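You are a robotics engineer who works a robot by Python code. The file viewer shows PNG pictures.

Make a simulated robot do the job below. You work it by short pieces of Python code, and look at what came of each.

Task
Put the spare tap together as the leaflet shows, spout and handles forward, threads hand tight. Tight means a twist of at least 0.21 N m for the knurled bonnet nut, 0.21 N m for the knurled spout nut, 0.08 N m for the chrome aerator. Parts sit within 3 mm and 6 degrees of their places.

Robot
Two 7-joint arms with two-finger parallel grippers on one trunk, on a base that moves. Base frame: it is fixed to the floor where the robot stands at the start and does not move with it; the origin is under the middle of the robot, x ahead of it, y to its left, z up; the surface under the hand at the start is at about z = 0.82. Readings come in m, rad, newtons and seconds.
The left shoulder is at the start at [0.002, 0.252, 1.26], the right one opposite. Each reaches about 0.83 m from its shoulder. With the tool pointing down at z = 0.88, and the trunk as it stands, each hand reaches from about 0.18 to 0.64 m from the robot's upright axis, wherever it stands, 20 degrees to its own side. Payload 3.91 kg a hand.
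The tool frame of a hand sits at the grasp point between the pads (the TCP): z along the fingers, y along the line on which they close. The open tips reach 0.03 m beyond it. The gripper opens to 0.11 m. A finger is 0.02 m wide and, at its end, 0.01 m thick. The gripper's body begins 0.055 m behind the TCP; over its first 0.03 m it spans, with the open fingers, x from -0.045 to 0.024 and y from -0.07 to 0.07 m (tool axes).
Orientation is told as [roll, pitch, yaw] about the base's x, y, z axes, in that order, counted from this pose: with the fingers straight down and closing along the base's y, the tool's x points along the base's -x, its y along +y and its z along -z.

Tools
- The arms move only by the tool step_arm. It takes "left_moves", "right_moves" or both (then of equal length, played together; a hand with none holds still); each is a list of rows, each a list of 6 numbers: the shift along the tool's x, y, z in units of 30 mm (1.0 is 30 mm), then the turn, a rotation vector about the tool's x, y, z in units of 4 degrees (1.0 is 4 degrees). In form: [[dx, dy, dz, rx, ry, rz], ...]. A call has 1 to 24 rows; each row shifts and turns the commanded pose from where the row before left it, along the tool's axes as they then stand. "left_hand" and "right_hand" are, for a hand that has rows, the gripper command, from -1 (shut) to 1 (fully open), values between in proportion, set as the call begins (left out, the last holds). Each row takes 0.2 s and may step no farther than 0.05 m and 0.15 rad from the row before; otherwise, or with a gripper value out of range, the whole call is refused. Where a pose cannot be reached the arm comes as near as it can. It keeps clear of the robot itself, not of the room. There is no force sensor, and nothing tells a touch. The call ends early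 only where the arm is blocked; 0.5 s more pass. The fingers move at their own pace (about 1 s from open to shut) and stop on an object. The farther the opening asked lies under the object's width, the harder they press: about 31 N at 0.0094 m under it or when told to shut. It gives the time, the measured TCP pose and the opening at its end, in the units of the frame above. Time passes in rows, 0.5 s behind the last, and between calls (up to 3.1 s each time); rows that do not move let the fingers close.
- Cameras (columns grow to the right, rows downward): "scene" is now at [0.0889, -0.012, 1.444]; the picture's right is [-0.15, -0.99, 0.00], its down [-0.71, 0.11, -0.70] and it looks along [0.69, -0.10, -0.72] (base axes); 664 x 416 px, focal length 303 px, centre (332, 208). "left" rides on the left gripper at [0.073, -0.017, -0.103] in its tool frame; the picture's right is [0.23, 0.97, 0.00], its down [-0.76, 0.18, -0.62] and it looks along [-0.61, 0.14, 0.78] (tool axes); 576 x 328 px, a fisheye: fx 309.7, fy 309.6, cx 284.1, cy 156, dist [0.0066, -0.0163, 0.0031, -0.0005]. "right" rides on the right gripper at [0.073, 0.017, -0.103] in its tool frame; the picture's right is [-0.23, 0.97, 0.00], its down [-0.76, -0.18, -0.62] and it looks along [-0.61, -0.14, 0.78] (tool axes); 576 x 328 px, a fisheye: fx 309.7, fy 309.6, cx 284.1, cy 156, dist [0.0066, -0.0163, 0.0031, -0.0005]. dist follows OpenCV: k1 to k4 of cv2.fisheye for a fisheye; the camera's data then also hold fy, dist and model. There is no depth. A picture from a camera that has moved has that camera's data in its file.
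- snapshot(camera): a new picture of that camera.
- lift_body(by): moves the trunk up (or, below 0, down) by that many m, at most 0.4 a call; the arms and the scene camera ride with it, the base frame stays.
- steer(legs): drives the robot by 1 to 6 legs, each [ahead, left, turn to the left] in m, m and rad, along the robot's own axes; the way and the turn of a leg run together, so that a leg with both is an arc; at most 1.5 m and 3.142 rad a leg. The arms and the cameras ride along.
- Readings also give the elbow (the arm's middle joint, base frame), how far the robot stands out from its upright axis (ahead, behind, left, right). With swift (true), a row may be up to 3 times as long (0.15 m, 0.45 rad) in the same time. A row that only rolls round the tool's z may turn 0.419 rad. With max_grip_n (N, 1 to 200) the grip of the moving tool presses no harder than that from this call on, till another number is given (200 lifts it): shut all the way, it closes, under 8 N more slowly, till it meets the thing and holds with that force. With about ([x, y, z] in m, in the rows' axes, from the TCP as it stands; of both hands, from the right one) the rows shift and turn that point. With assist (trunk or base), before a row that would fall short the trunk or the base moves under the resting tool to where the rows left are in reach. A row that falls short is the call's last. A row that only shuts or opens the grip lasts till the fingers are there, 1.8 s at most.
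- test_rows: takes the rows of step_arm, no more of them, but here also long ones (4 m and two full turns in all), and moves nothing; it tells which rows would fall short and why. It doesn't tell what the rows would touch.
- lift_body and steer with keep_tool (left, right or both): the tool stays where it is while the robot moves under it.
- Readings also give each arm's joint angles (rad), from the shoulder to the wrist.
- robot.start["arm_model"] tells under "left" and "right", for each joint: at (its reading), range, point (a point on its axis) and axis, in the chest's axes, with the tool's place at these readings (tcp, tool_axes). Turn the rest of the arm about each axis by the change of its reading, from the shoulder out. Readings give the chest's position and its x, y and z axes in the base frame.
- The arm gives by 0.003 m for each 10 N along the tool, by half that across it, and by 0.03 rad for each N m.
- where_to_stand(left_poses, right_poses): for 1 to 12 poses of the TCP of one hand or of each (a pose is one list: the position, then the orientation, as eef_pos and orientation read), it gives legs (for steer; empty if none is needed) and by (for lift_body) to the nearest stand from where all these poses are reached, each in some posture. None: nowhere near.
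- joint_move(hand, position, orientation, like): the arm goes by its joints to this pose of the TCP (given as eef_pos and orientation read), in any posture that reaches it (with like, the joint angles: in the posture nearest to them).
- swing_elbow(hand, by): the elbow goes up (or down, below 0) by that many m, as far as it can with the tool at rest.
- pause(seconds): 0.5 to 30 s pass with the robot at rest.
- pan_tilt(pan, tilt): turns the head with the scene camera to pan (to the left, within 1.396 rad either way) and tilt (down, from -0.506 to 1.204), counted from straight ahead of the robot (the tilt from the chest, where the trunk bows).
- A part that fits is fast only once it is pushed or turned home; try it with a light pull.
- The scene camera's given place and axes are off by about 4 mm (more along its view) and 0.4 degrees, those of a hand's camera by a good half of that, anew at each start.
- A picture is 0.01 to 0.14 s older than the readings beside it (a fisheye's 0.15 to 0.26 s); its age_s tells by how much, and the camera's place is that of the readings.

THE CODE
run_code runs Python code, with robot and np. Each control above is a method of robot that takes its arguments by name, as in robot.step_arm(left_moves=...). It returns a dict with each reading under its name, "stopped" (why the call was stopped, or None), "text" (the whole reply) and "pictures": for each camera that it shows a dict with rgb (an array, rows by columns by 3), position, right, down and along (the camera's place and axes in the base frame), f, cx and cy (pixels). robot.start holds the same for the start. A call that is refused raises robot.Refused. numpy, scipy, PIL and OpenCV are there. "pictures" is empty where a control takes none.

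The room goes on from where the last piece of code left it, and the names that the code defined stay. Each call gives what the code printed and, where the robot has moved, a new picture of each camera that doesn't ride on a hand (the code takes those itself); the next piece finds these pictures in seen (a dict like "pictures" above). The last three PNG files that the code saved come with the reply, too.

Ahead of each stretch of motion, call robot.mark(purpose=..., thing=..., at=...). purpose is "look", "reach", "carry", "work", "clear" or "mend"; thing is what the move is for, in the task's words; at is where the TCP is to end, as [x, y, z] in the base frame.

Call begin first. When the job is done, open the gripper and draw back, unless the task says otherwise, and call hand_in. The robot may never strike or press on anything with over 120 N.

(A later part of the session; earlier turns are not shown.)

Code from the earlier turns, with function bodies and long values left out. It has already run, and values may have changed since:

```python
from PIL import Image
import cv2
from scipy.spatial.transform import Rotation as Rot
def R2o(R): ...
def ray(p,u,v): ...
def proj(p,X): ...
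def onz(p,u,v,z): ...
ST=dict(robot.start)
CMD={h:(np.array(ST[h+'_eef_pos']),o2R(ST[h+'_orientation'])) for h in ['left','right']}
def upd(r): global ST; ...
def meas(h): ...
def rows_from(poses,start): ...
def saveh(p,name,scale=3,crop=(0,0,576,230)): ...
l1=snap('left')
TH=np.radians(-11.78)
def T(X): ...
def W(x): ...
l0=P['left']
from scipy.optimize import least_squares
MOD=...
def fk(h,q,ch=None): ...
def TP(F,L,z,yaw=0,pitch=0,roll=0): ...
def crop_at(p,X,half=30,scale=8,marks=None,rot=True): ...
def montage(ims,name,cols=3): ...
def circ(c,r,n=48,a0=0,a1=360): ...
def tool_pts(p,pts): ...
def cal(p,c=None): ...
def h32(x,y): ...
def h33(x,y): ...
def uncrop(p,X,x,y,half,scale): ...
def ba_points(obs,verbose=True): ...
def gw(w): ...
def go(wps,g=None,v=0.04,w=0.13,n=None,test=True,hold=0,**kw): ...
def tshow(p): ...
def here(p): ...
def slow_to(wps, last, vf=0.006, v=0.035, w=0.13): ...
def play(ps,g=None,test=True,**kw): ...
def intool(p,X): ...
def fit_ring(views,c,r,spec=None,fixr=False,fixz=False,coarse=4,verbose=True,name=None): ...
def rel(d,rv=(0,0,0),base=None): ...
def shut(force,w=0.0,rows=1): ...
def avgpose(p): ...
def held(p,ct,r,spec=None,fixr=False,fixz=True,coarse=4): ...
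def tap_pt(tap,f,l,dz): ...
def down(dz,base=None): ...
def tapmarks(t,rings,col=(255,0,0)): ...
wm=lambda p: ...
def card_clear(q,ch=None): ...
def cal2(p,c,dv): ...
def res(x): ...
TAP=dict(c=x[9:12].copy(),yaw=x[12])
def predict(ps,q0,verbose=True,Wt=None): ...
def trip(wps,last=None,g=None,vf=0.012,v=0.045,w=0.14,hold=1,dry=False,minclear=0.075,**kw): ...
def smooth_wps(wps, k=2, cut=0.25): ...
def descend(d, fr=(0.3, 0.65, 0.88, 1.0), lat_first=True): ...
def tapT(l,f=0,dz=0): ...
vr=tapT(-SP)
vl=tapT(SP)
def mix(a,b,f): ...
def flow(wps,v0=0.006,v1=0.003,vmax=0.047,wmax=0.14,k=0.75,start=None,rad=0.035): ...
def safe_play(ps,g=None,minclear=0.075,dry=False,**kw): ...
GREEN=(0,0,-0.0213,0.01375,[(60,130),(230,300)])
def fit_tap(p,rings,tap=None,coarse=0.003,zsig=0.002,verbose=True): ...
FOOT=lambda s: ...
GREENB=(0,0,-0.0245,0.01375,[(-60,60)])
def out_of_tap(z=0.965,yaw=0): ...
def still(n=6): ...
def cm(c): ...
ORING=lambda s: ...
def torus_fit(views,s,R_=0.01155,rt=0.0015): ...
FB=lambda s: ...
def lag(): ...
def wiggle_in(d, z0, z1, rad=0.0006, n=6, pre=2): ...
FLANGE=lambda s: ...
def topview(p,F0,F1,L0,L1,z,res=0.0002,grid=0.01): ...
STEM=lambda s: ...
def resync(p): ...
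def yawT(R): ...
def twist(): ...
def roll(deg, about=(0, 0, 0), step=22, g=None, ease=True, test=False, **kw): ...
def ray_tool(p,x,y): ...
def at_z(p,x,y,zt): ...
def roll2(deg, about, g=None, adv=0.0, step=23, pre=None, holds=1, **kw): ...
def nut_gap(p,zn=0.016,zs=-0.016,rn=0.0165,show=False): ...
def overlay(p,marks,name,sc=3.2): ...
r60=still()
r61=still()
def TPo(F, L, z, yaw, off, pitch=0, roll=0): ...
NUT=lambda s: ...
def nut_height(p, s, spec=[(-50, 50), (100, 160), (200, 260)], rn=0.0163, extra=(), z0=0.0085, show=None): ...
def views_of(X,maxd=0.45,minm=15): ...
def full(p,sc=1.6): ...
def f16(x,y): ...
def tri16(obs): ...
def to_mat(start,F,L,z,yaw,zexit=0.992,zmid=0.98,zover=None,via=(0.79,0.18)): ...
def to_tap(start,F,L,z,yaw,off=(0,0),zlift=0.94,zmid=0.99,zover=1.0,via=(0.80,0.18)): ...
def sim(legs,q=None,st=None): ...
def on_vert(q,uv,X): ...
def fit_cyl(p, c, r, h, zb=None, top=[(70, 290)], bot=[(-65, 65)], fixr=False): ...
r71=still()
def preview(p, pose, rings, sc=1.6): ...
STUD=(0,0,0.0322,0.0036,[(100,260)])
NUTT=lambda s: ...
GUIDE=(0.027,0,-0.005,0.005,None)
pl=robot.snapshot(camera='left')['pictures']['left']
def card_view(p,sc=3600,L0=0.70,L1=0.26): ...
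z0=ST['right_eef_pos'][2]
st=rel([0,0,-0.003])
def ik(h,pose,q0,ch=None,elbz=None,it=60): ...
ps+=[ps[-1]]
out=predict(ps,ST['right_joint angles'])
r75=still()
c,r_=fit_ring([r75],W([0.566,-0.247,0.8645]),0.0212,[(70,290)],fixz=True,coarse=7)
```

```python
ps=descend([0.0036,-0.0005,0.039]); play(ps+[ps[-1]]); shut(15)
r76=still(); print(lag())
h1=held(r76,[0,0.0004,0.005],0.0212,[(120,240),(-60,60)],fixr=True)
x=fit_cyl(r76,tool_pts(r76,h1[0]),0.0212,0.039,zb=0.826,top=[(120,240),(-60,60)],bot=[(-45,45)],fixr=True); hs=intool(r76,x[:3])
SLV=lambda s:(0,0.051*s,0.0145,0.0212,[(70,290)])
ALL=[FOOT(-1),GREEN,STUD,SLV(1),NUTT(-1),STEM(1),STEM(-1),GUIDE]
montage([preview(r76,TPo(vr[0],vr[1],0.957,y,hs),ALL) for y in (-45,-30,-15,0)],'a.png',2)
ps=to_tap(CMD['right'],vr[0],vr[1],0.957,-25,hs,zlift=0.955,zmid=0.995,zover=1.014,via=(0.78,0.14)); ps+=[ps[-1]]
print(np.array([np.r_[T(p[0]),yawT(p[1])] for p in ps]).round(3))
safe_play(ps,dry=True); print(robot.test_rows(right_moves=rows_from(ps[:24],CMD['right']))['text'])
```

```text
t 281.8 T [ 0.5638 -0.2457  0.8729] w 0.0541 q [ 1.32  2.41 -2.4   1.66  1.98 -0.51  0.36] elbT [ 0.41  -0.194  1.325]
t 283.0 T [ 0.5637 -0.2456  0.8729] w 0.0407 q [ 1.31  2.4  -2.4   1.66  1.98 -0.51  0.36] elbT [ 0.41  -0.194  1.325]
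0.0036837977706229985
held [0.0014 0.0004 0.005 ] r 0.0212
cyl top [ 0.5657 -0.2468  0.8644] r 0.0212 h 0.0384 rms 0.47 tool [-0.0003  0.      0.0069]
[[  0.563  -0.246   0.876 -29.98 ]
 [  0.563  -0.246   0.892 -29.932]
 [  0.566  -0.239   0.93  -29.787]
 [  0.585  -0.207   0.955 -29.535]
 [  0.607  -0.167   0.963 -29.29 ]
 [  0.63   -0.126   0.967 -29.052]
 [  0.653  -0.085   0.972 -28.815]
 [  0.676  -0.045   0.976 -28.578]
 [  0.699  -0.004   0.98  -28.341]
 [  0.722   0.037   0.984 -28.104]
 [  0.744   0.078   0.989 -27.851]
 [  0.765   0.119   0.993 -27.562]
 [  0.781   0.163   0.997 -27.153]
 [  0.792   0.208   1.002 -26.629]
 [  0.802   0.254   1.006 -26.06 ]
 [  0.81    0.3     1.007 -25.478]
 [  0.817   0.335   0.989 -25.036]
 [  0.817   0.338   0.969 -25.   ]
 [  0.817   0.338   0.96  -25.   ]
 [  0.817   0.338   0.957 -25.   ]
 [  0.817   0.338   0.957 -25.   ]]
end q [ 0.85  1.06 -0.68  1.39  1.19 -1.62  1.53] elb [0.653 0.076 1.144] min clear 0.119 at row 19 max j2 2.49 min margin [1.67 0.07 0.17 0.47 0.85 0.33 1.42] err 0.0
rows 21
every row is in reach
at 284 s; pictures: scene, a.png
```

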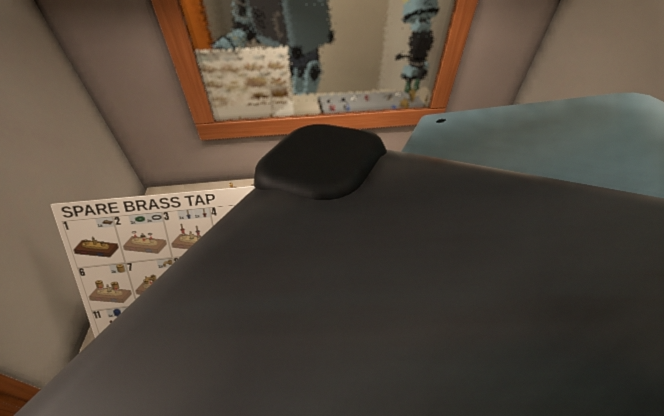

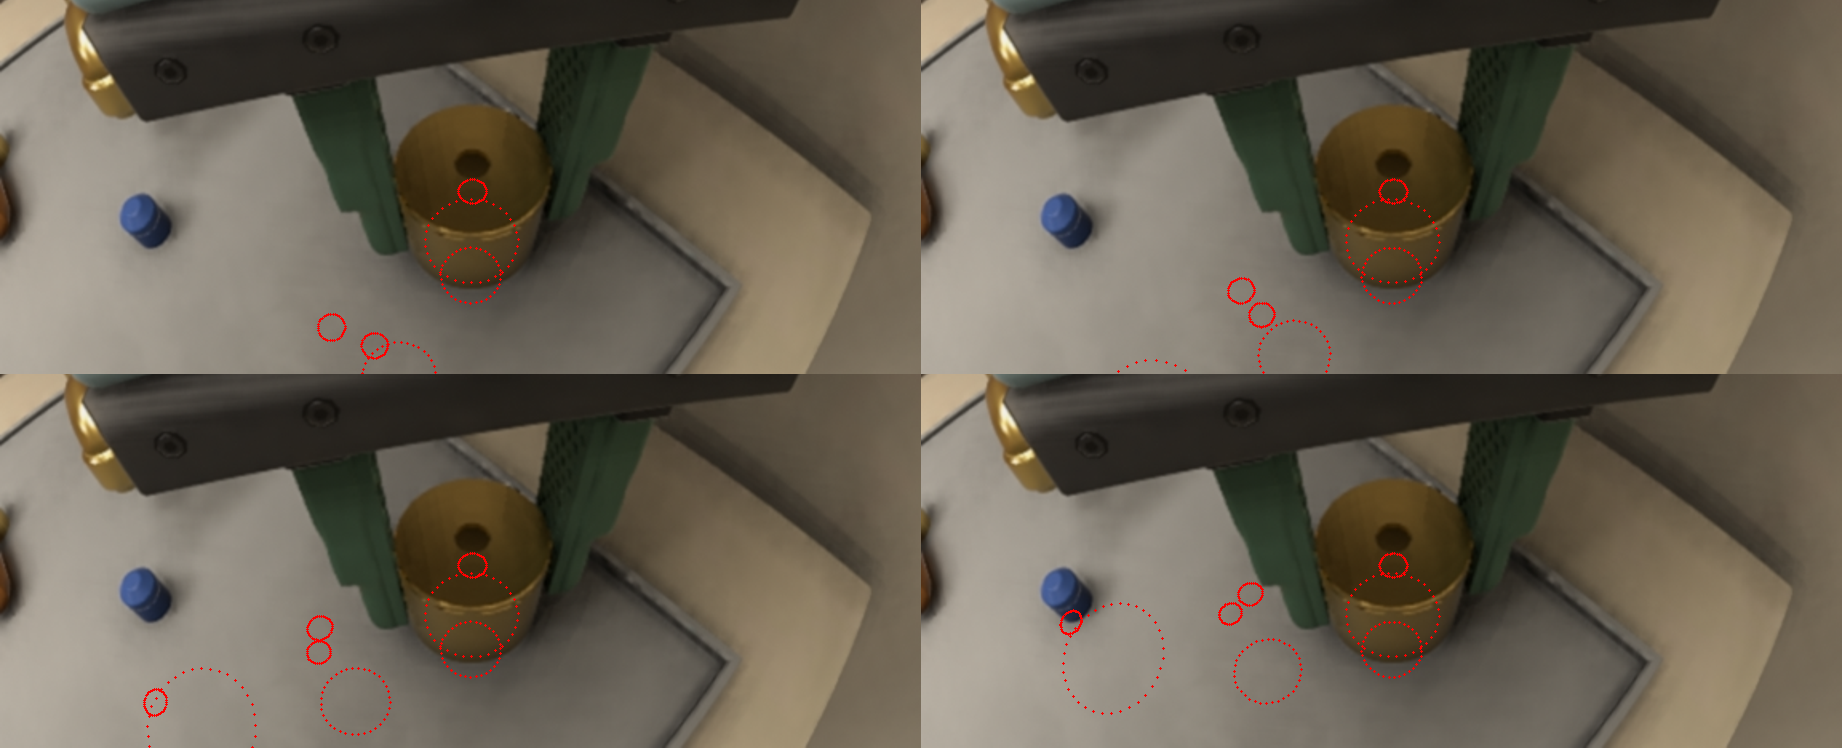

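```python
ps=to_tap(CMD['right'],vr[0],vr[1],0.959,-21,hs,zlift=0.955,zmid=0.997,zover=1.019,via=(0.785,0.14)); ps+=[ps[-1]]
robot.mark(purpose='carry',thing='second brass sleeve',at=[float(x) for x in W([vr[0],vr[1],0.916])])
safe_play(ps)
r77=still()
RG=[(0,-0.051,-0.0245,0.0122,[(-40,40)]),GREEN,GREENB,STUD,(0,0.051,0.0432,0.004,[(80,280)])]
t1=fit_tap(r77,RG,dict(c=TAP['c']+[0,0,0.0005],yaw=TAP['yaw']),zsig=0.001)
print('stem top in tool',intool(r77,tap_pt(t1,0,-0.051,0.0435)),'foot',intool(r77,tap_pt(t1,0,-0.051,-0.0245)))
h1=held(r77,hs,0.0212,[(120,240),(-60,60)],fixr=True,coarse=2); h2=held(r77,hs,0.0046,coarse=2); h3=held(r77,hs+[0,0,0.039],0.0212,[(-50,50)],fixr=True,coarse=2)
overlay(r77,tapmarks(t1,RG+[SLV(1)]),'a.png'); print(card_clear(ST['right_joint angles']))
```

```text
end q [ 0.86  1.07 -0.69  1.39  1.19 -1.62  1.47] elb [0.654 0.076 1.146] min clear 0.12 at row 20 max j2 2.49 min margin [1.66 0.07 0.17 0.48 0.85 0.32 1.48] err 0.0
rows 22
t 288.1 T [0.8185 0.3379 0.9619] w 0.0407 q [ 0.78  1.02 -0.53  1.4   1.11 -1.69  1.44] elbT [0.649 0.08  1.13 ]
tap T [0.8171 0.3874 0.8931] yaw 0.1 rms [(0.53, 13), (0.54, 24), (0.37, 13), (0.83, 25), (0.67, 24)]
stem top in tool [ 0.001  -0.0015  0.0231] foot [ 0.001  -0.0016  0.0911]
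held [-0.0003  0.0001  0.0069] r 0.0212
held [-0.0007 -0.      0.0069] r 0.00472
held [-0.0004 -0.0003  0.0459] r 0.0212
(np.float64(0.114), np.float64(0.48), np.float64(0.191))
at 289 s; pictures: scene, a.png
```

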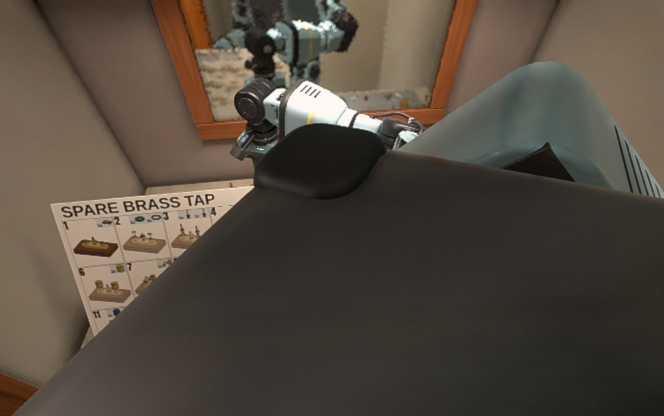

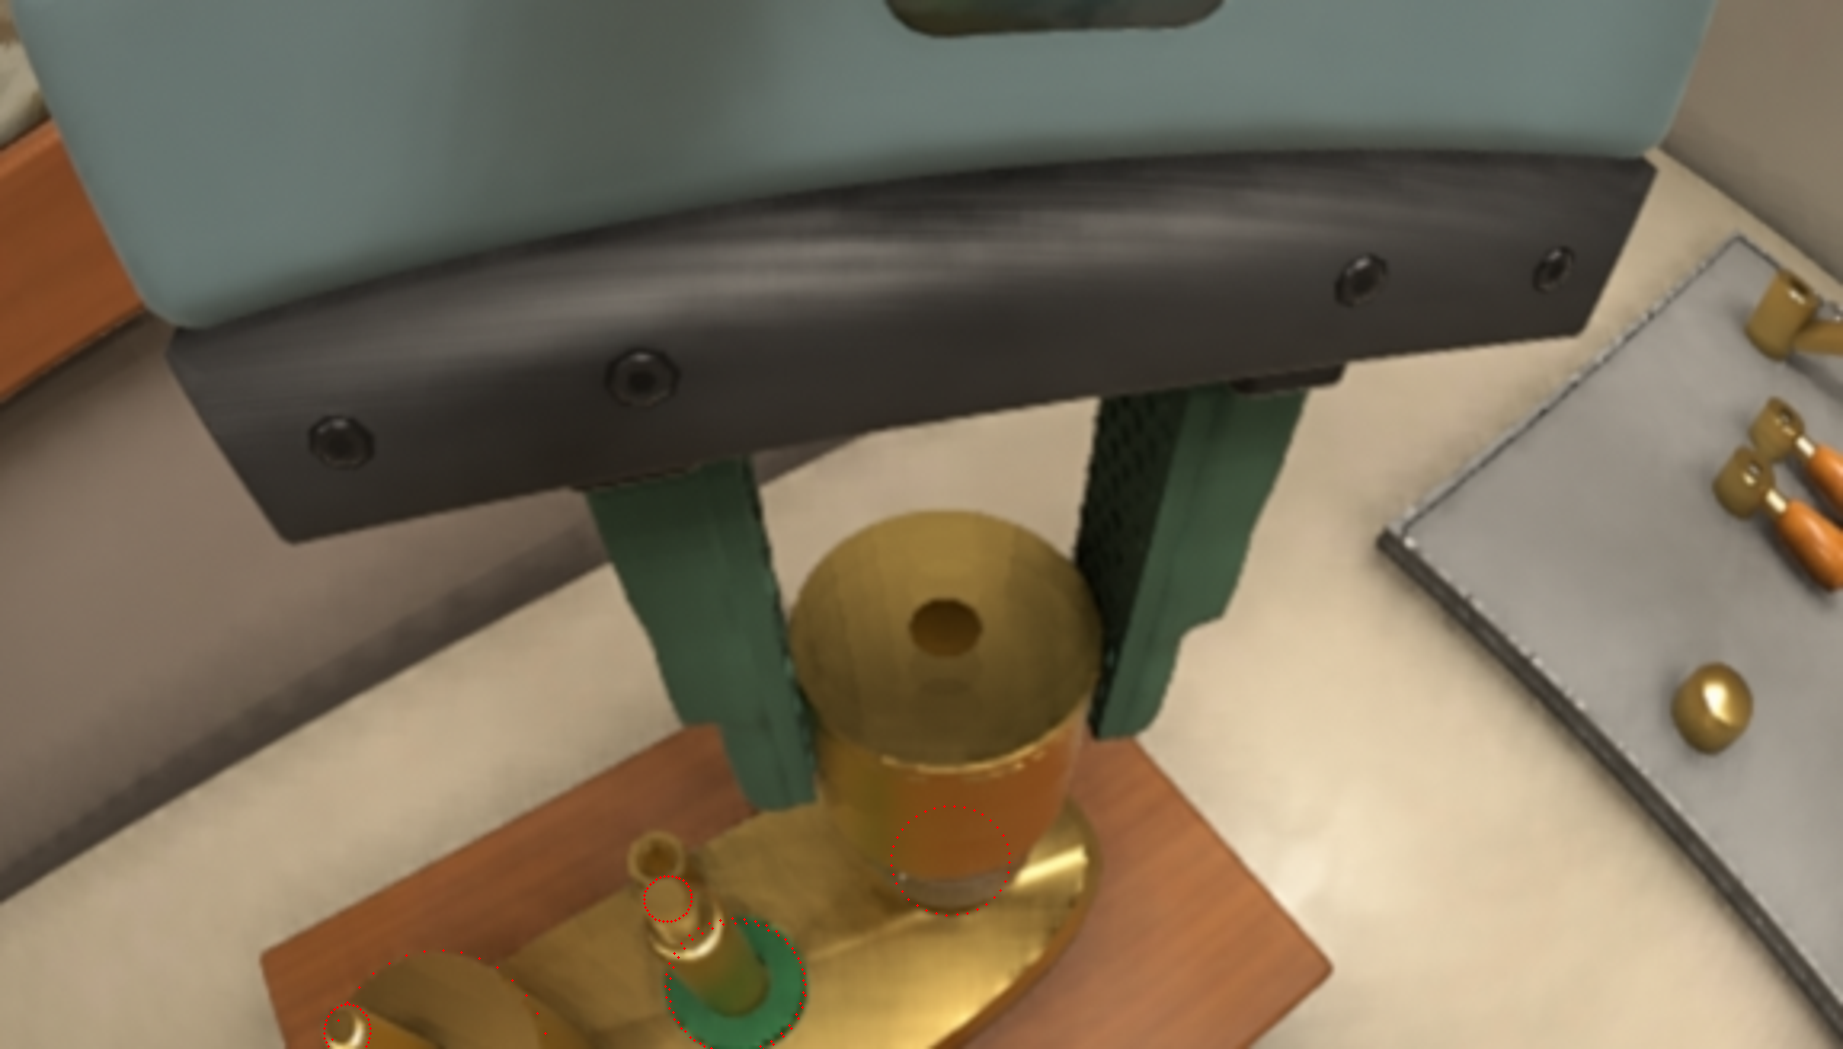

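```python
l0_=lag(); ps=wiggle_in([0.0015,-0.0015],0.0105,0.018,rad=0.0007,n=6,pre=3); play(ps); print(l0_,lag())
r78=still(); saveh(r78,'a.png',3.2); print(lag())
```

```text
t 290.7 T [0.8167 0.3388 0.942 ] w 0.0407 q [ 0.75  1.   -0.53  1.38  1.1  -1.65  1.44] elbT [0.644 0.08  1.126]
0.00311241624492431 0.0011071436797583933
0.0008609026425511201
at 291 s; pictures: scene, a.png
```

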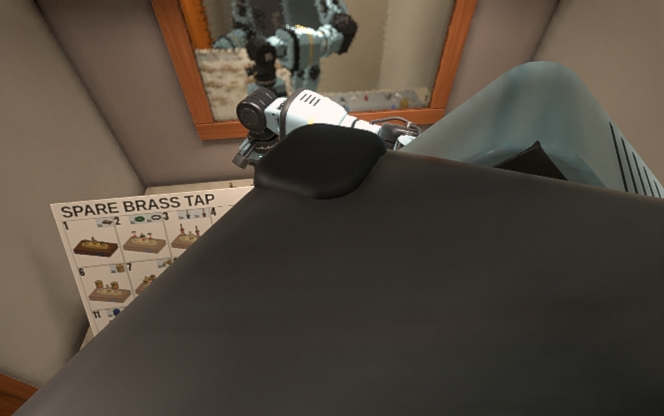

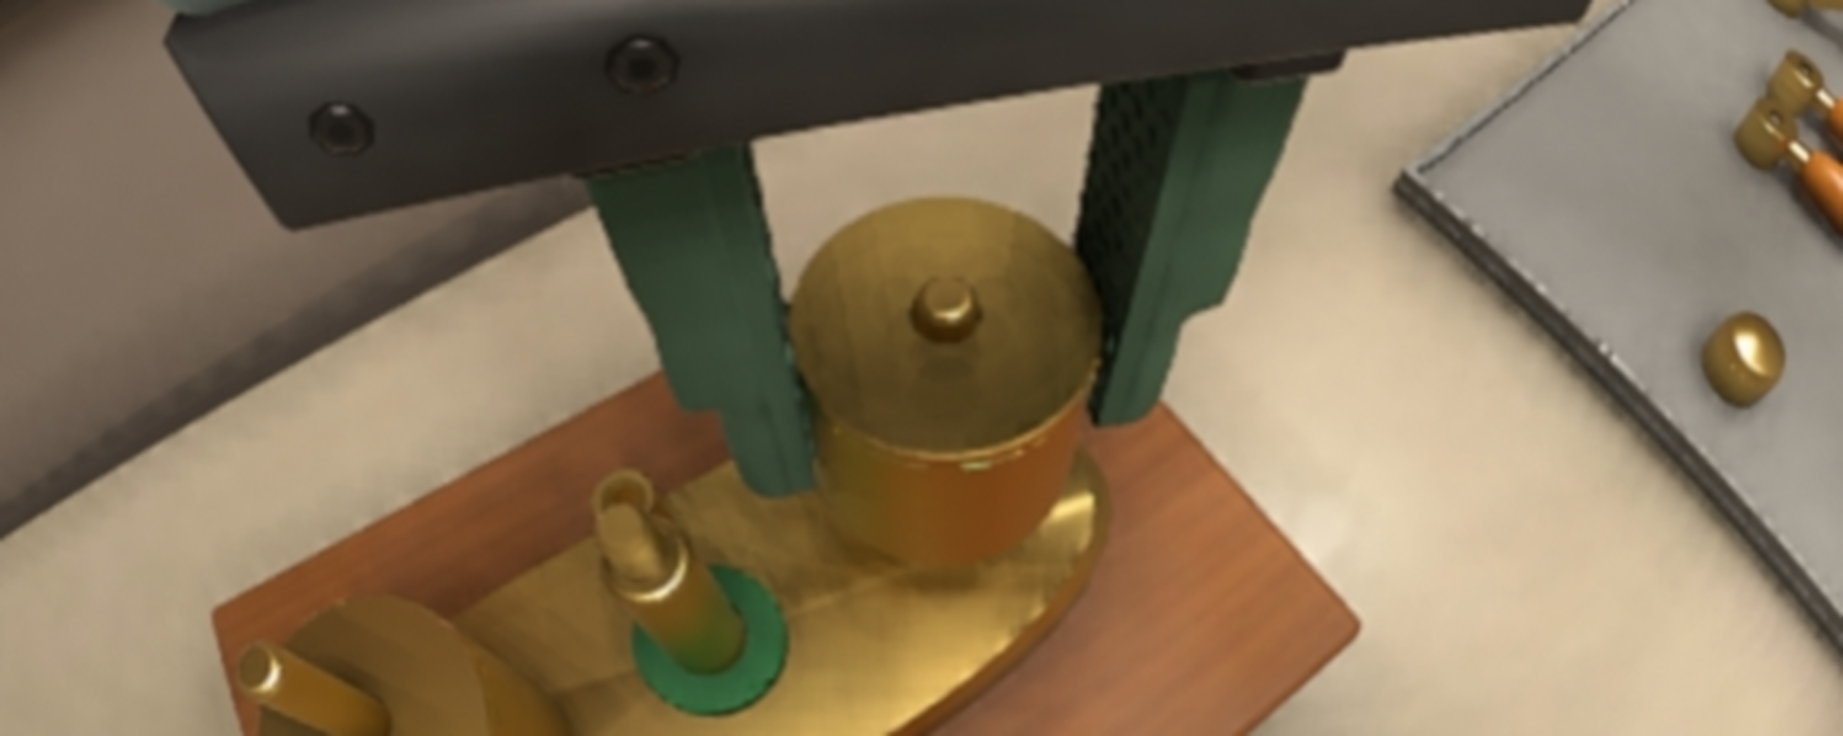

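```python
ps=descend([0,0,0.0261+0.0035],fr=(0.2,0.5,0.75,0.9,1.0)); play(ps+[ps[-1]])
print(lag()); r79=still(); print(lag(),card_clear(ST['right_joint angles']))
RG=[GREEN,GREENB,STUD,(0,-0.051,0.0432,0.004,[(80,280)]),(0,0.051,0.0432,0.004,[(80,280)])]
t1=fit_tap(r79,RG,dict(c=TAP['c']+[0,0,0.0003],yaw=TAP['yaw']),zsig=0.001)
h1=held(r79,hs,0.0212,[(120,240),(-60,60)],fixr=True,coarse=2); print('sleeve top dz',tool_pts(r79,h1[0])[2]-t1['c'][2], intool(r79,tap_pt(t1,0,-0.051,0.0145)))
overlay(r79,tapmarks(t1,RG+[(0,-0.051,-0.0245,0.0212),SLV(1),(0,0.051,-0.0245,0.0212)]),'a.png')
```

```text
t 292.5 T [0.8172 0.3364 0.9156] w 0.0407 q [ 0.72  0.98 -0.55  1.33  1.07 -1.59  1.42] elbT [0.641 0.085 1.112]
0.004058905800387369
0.0040951547208391 (np.float64(0.097), np.float64(0.48), np.float64(0.182))
tap T [0.8181 0.3878 0.8933] yaw 0.14 rms [(0.56, 14), (0.53, 11), (0.47, 21), (0.44, 32), (0.2, 33)]
held [-0.0011 -0.0005  0.0069] r 0.0212
sleeve top dz 0.013245952362791025 [-0.0004 -0.0002  0.0057]
at 293 s; pictures: scene, a.png
```

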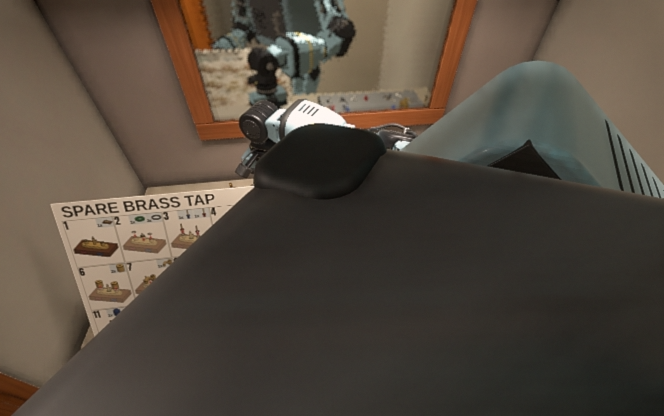

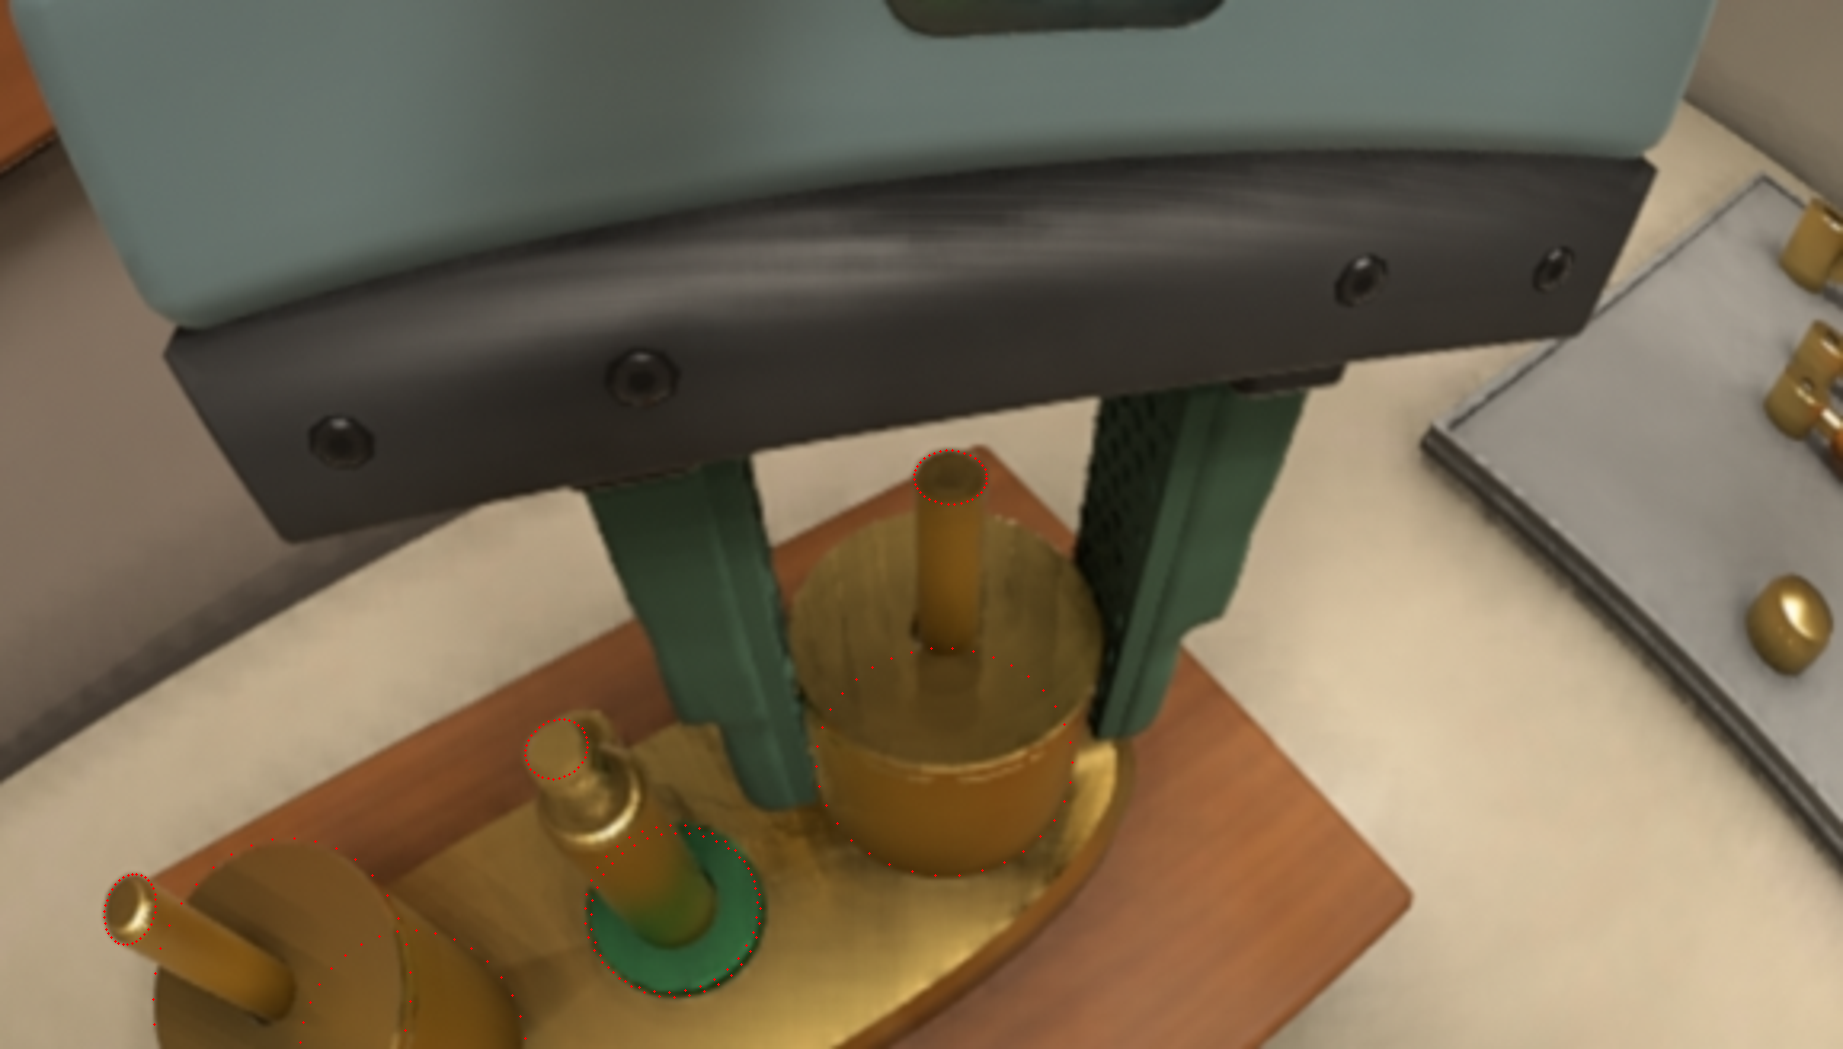

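```python
pics={k:v for k,v in globals().items() if isinstance(v,dict) and 'rgb' in v and v.get('model')=='fisheye' and 'tcp_read' in v and k[0]=='r'}
hubc,hubr=fit_ring([r60,r61,r71],W([0.7775,-0.166,0.871]),0.0145,[(70,290)],coarse=3)
hubh,hubhr=fit_ring([r60,r61],hubc,0.007,None,coarse=3)
print(views_of(W([0.668,-0.173,0.865])))
O=W([0.668,-0.173,0.86])
montage([crop_at(cal(pics[k]),X,50,6,[(circ(O,0.012,36),(255,0,0)),(circ(hubc,hubr,36),(0,255,255))]) for k,X in (('r75',O),('r5',O),('r6',O),('r60',hubc),('r61',hubc),('r71',hubc))],'a.png',3)
st=rel([0,0,-0.003])
q,st2=sim([('mat',(0.7775,-0.167,0.879,2),dict(zover=0.95,via=(0.79,0.15))),('tap',(0.817,0.388,0.925,0),dict(zlift=0.97,zmid=1.0,zover=1.02,via=(0.82,0.15)))],st=st)
```

```text
ring T [ 0.7771 -0.1646  0.8731] r 0.01387 rms [(0.86, 9), (0.31, 36), (0.66, 7)]
ring T [ 0.7809 -0.1743  0.8662] r 0.00736 rms [(0.89, 27), (0.21, 60)]
[(0.188, 'r6', 286, 167), (0.191, 'r76', 498, 171), (0.213, 'r75', 469, 132), (0.244, 'r10', 236, 131), (0.281, 'r5', 226, 115)]
mat (0.7775, -0.167, 0.879, 2) 18: end q [ 0.88  1.85 -1.99  1.23  2.54 -0.64 -0.26] elb [ 0.582 -0.104  1.3  ] min clear 0.099 at row 0 max j2 2.04 min margin [1.34 0.53 0.57 0.75 0.32 0.31 1.58] err 0.0
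tap (0.817, 0.388, 0.925, 0) 19: end q [ 0.84  0.83 -0.54  1.22  0.96 -1.67  1.03] elb [0.638 0.137 1.102] min clear 0.067 at row 18 max j2 2.06 min margin [1.29 0.51 0.6  0.84 0.34 0.17 1.93] err 0.0
at 293 s; pictures: a.png
```

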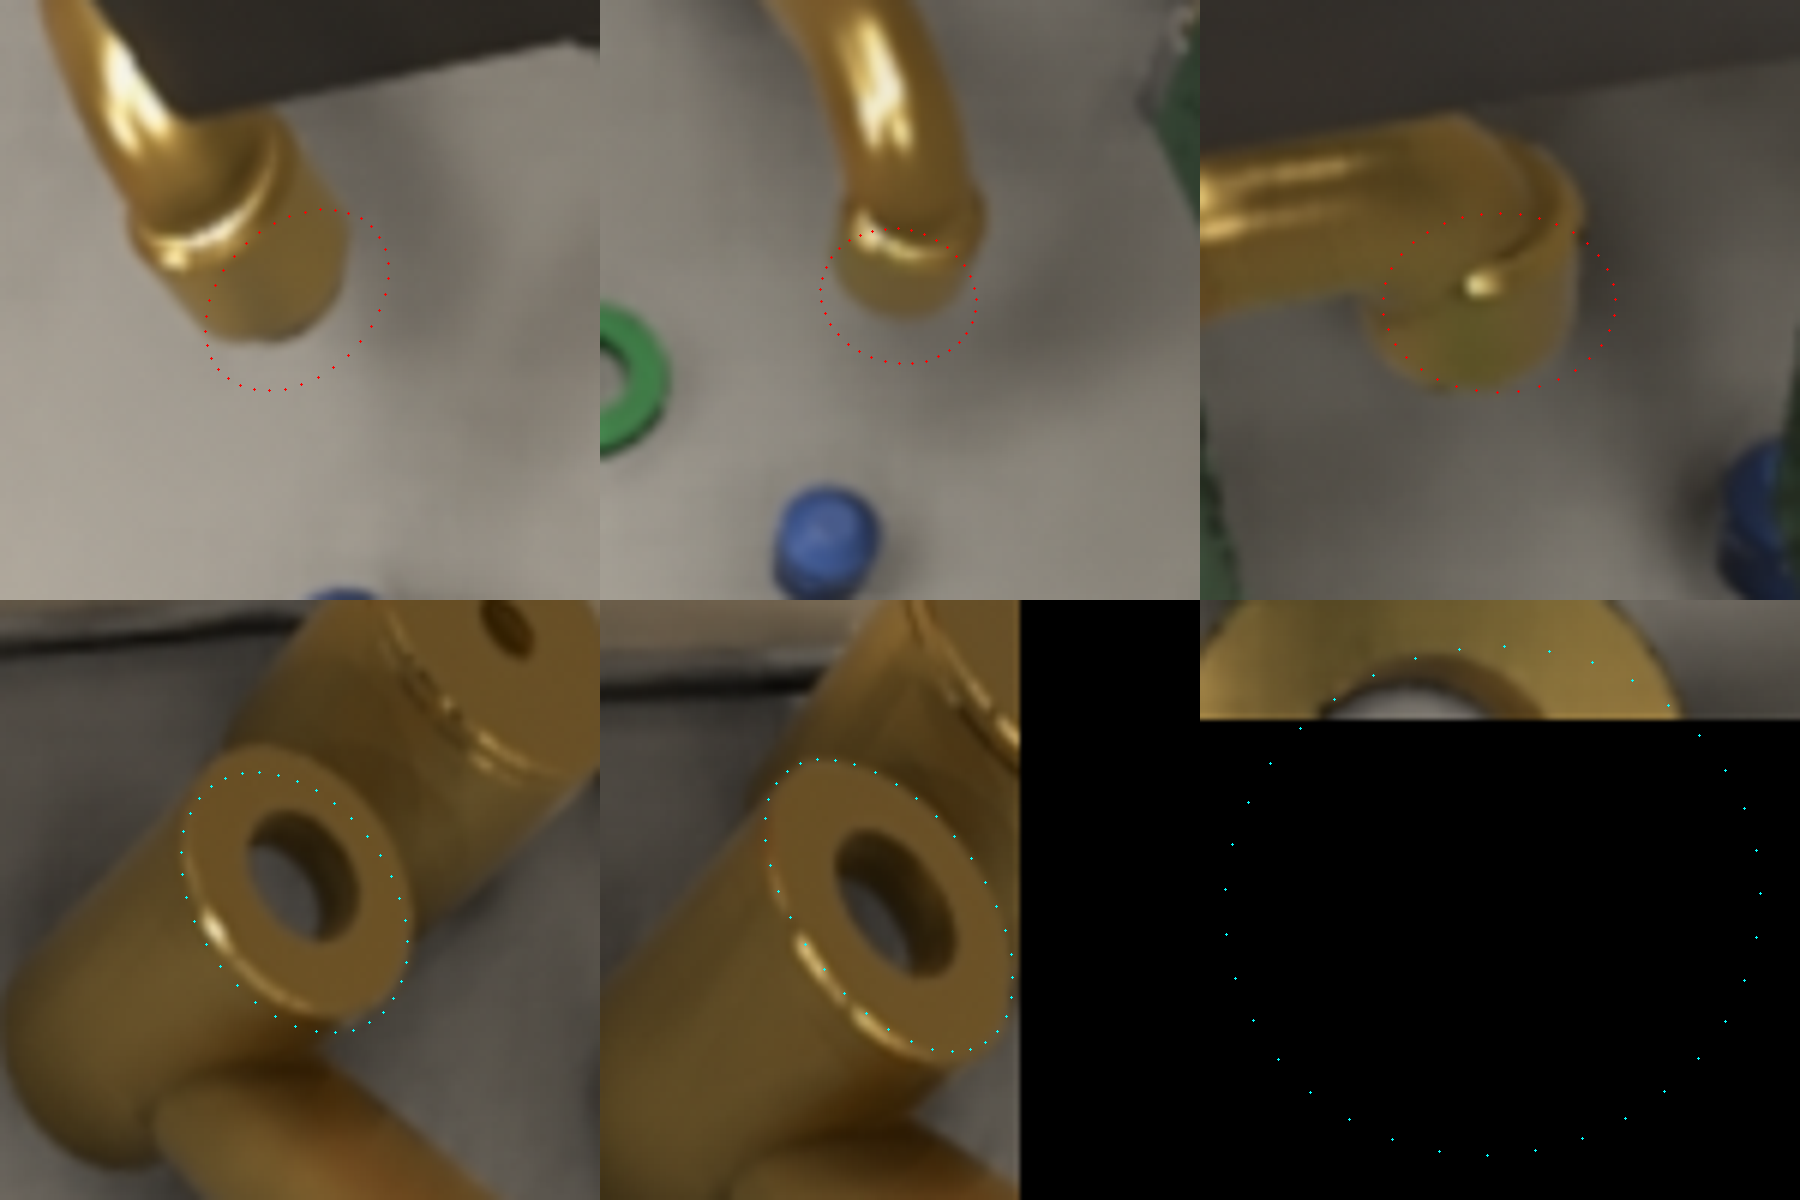

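```python
robot.mark(purpose='clear',thing='second brass sleeve',at=[float(x) for x in W([vr[0],vr[1],0.99])])
play([rel([0,0,-0.004])],g=0.050,test=False)
r=upd(robot.swing_elbow(hand='right',by=0.085)); print(r['stopped'],r['t'],ST['right_joint angles'],T(ST['right_elbow']),T(ST['right_eef_pos']),T(CMD['right'][0]),card_clear(ST['right_joint angles']),twist())
q,st2=sim([('mat',(0.7775,-0.167,0.879,2),dict(zover=0.95,via=(0.79,0.15))),('tap',(0.817,0.388,0.925,0),dict(zlift=0.97,zmid=1.0,zover=1.02,via=(0.82,0.15)))])
ps=to_mat(CMD['right'],0.7775,-0.167,0.915,2,zover=0.955,via=(0.79,0.15),zexit=0.995); ps+=[ps[-1]]
print(np.array([np.r_[T(p[0]),yawT(p[1])] for p in ps]).round(3))
```

```text
t 293.8 T [0.8174 0.3363 0.9165] w 0.0498 q [ 0.72  0.98 -0.54  1.34  1.07 -1.6   1.42] elbT [0.641 0.085 1.112]
None 295.8 [1.25, 1.152, -1.424, 1.337, 1.456, -1.283, 1.517] [0.6679 0.0817 1.1945] [0.8179 0.336  0.9161] [0.8155 0.3367 0.9154] (np.float64(0.125), np.float64(0.59), np.float64(0.215)) [-0.1 -0.1]
mat (0.7775, -0.167, 0.879, 2) 18: end q [ 1.48  1.97 -2.21  1.24  2.02 -0.84 -0.02] elb [ 0.54  -0.144  1.265] min clear 0.126 at row 0 max j2 2.08 min margin [1.49 0.49 0.35 0.75 0.85 0.61 1.48] err 0.0
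tap (0.817, 0.388, 0.925, 0) 19: end q [ 1.25  1.01 -1.33  1.22  1.4  -1.37  1.16] elb [0.67  0.125 1.182] min clear 0.11 at row 18 max j2 2.1 min margin [1.51 0.47 0.39 0.84 0.86 0.49 1.82] err 0.0
[[  0.816   0.337   0.922 -20.848]
 [  0.816   0.337   0.938 -20.484]
 [  0.814   0.328   0.973 -19.204]
 [  0.809   0.287   0.988 -16.681]
 [  0.803   0.242   0.987 -14.261]
 [  0.797   0.197   0.984 -11.982]
 [  0.792   0.151   0.98   -9.825]
 [  0.789   0.106   0.977  -7.967]
 [  0.787   0.06    0.973  -6.252]
 [  0.785   0.014   0.969  -4.583]
 [  0.783  -0.031   0.966  -2.927]
 [  0.781  -0.077   0.962  -1.272]
 [  0.779  -0.122   0.957   0.378]
 [  0.778  -0.16    0.943   1.744]
 [  0.778  -0.167   0.926   2.   ]
 [  0.778  -0.167   0.918   2.   ]
 [  0.778  -0.167   0.915   2.   ]
 [  0.778  -0.167   0.915   2.   ]]
at 296 s; pictures: scene
```

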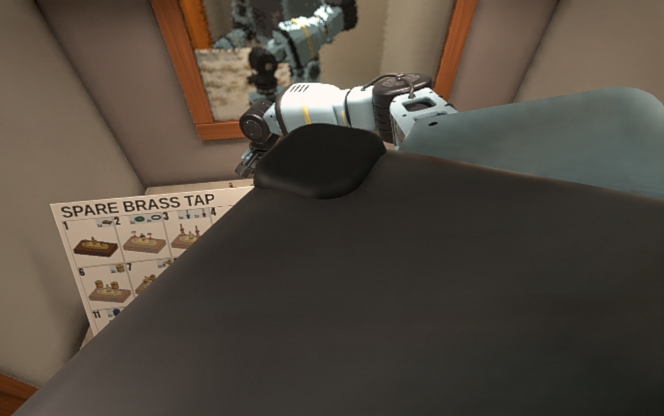

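```python
def oerr():
    R=CMD['right'][1]; return np.round(Rot.from_matrix(R.T@meas('right')[1]).as_rotvec(),4),np.round(Rot.from_matrix(R.T@fk('right',ST['right_joint angles'])[1]).as_rotvec(),4),np.round(T(meas('right')[0])-T(CMD['right'][0]),4),np.round(T(fk('right',ST['right_joint angles'])[0])-T(CMD['right'][0]),4)
print(oerr())
robot.mark(purpose='reach',thing='spout',at=[float(x) for x in W([0.7775,-0.167,0.879])])
safe_play(ps,g=0.043)
r80=still(); saveh(r80,'a.png',3.2); print(oerr())
c,r_=fit_ring([r80],W([0.7775,-0.167,0.871]),0.0143,[(70,290)],fixz=True,coarse=7); print(intool(r80,c))
```

```text
(array([-0.002 ,  0.001 ,  0.0029]), array([-0.001 , -0.0004,  0.0029]), array([ 0.0024, -0.0007,  0.0007]), array([0.0022, 0.0002, 0.0002]))
end q [ 1.41  2.04 -2.05  1.3   1.95 -0.92  0.02] elb [ 0.525 -0.154  1.283] min clear 0.127 at row 0 max j2 2.09 min margin [1.56 0.48 0.51 0.75 0.91 0.6  1.48] err 0.0
rows 18
t 299.6 T [ 0.7776 -0.1677  0.9175] w 0.043 q [ 1.42  2.05 -2.05  1.3   1.95 -0.93  0.01] elbT [ 0.524 -0.151  1.281]
(array([-0.003 , -0.003 , -0.0057]), array([-0.0033, -0.0024, -0.0044]), array([ 0.0001, -0.0004,  0.0025]), array([ 0.0012, -0.0005,  0.0022]))
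ring T [ 0.779  -0.1716  0.871 ] r 0.01428 rms [(0.22, 37)]
[-0.0002 -0.0041  0.0455]
at 300 s; pictures: scene, a.png
```

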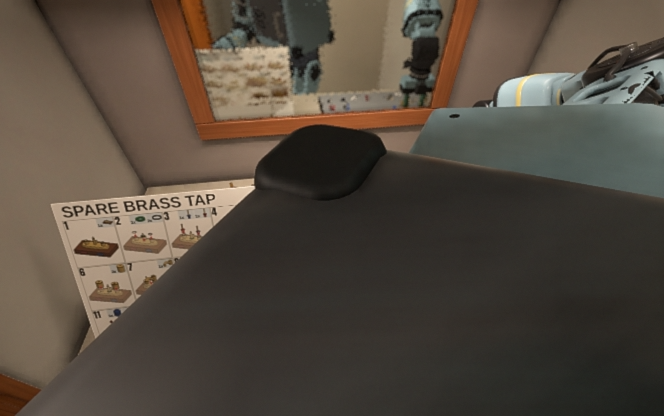

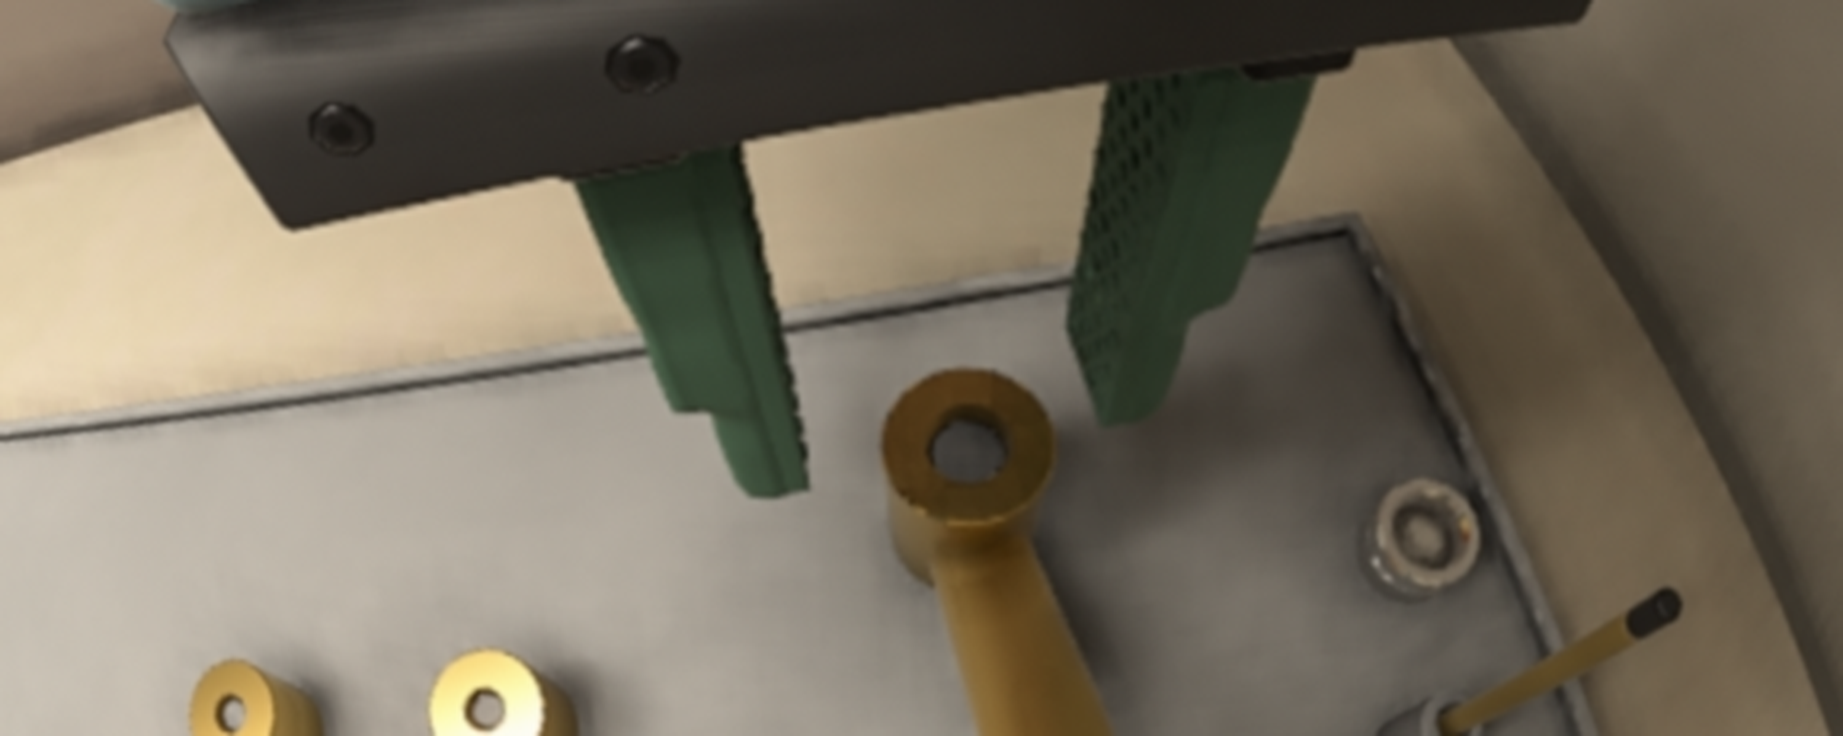

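```python
xH=fit_cyl(r80,c,0.0143,0.044,zb=0.826,top=[(70,290)],bot=[(-85,-40)])
xH=fit_cyl(r80,c,0.0143,0.044,zb=0.826,top=[(70,290)],bot=[(40,85)])
O=W([0.673,-0.171,0.862])
def show(p,X,half=30,sc=10,marks=None): return crop_at(cal(p),X,half,sc,marks)
montage([show(pics[k],O,30,10) for k in ('r75','r76','r5','r6')]+[show(r80,c-[0,0,0.02],50,6,[(circ(xH[:3],xH[3],36),(0,255,255)),(circ(xH[:3]-[0,0,xH[4]],xH[3],36),(255,0,0))])],'a.png',3)
for k in ('r75','r76','r5','r6'): print(k,np.round(proj(cal(pics[k]),O),1))
```

```text
cyl top [ 0.7813 -0.1722  0.8662] r 0.01478 h 0.0402 rms 0.24 tool [-0.0025 -0.0048  0.0504]
cyl top [ 0.7786 -0.1715  0.8717] r 0.01425 h 0.0457 rms 0.33 tool [ 0.0002 -0.004   0.0448]
r75 [472.3 132.7]
r76 [500.2 171. ]
r5 [231.1 117.6]
r6 [293.5 160.4]
at 300 s; pictures: a.png
```

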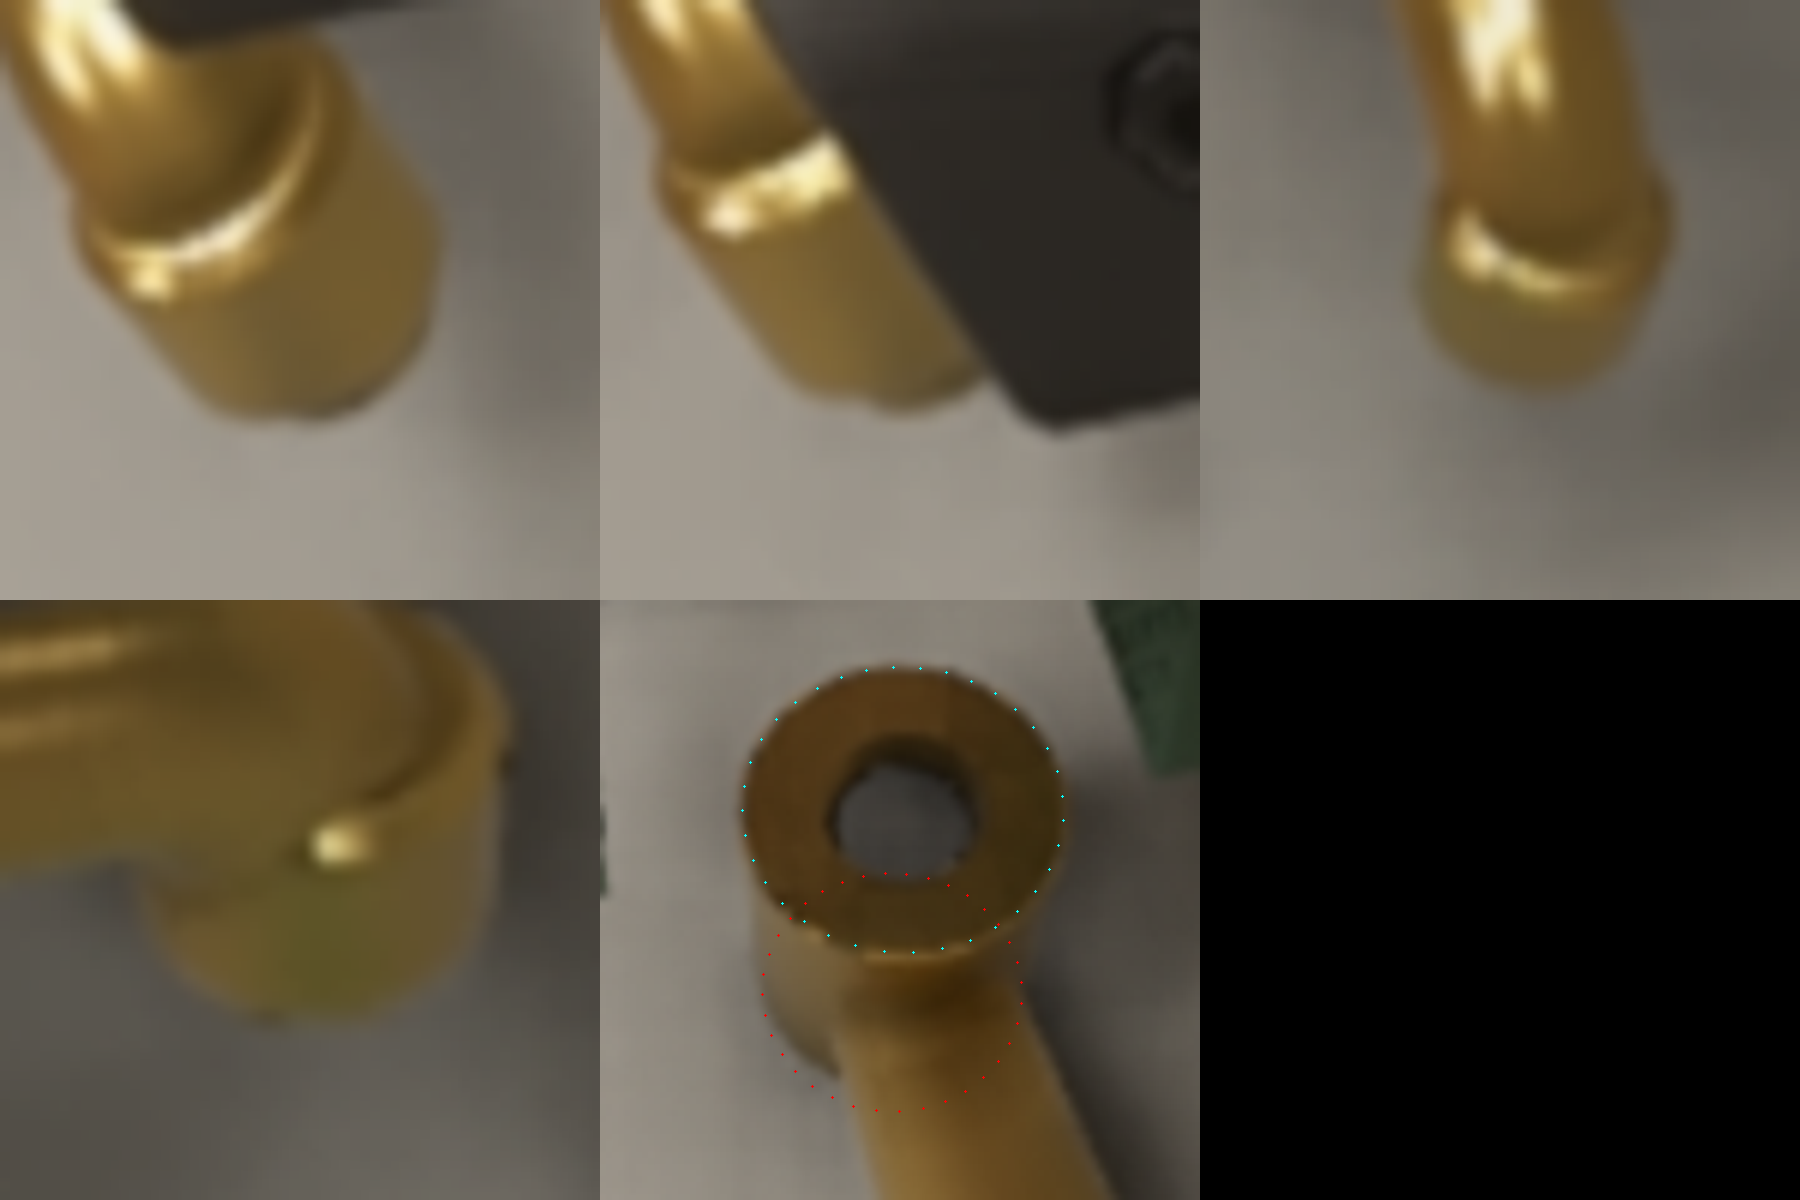

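```python
HUB=W([0.7812,-0.1722,0.8662])
def c10(p,X,x,y,half=30,sc=10):
    u,v=proj(cal(p),X); u0=int(round(u))-half; v0=int(round(v))-half; n=2*half*sc
    return u0+(n-1-x+0.5)/sc-0.5, v0+(n-1-y+0.5)/sc-0.5
# silhouette points: bottom edge of the collar, and its sides
obs_bot=[('r75',[(205,403),(240,417),(400,375),(430,320),(441,245)]),('r76',[(790-600,385),(830-600,400)]),('r5',[(1424-1200,310),(1460-1200,365),(1540-1200,395),(1610-1200,365),(1640-1200,320)]),('r6',[(142,900-600),(185,970-600),(340,1022-600),(440,980-600),(490,900-600)])]
obs_side=[('r75',[(100,290),(150,350),(370,100),(420,185)]),('r76',[(690-600,245),(750-600,335)]),('r5',[(1428-1200,230),(1660-1200,275)]),('r6',[(498,830-600)])]
def res(x,sel=None):
    out=[]
    c_=x[:3]
    for k,pts in obs_bot:
        q=cal(pics[k])
        for pt in pts:
            X=onz(q,*c10(pics[k],O,*pt),c_[2]); out.append((np.linalg.norm((X-c_)[:2])-x[3])*1000)
    for k,pts in obs_side:
        q=cal(pics[k])
        for pt in pts:
            d=ray(q,*c10(pics[k],O,*pt)); n=np.cross(d,[0,0,1]); n/=np.linalg.norm(n); out.append((abs((c_-q['position'])@n)-x[3])*1000)
    return np.array(out)
so=least_squares(res,np.r_[O,0.0115],x_scale=0.001); print(np.round(T(so.x[:3]),4),so.x[3],np.round(so.fun,1))
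OUT=so.x[:3]; d=T(OUT)-T(HUB); print('reach',np.hypot(d[0],d[1]),'dir',np.degrees(np.arctan2(-d[1],-d[0])),'collar bottom over hub foot',OUT[2]-0.826)
montage([show(pics[k],O,30,10,[(circ(OUT,so.x[3],36),(0,255,255)),(circ(OUT+[0,0,0.016],so.x[3],36),(255,0,0)),(circ(OUT-[0,0,0.005],0.008,36),(0,255,0))]) for k in ('r75','r76','r5','r6')],'a.png',2)
```

```text
[ 0.6717 -0.1729  0.8622] 0.010524018767968588 [ 0.4 -0.2  0.5 -0.4 -0.9 -0.4 -1.5 -1.8 -1.9 -0.9 -0.3  0.9  0.1  0.7  2.   1.6  0.8  1.   1.  -0.1 -0.5 -0.5 -0.3 -1.   0.9  0.8]
reach 0.10948729521434533 dir 0.37297479354781615 collar bottom over hub foot 0.0362488901861735
at 300 s; pictures: a.png
```

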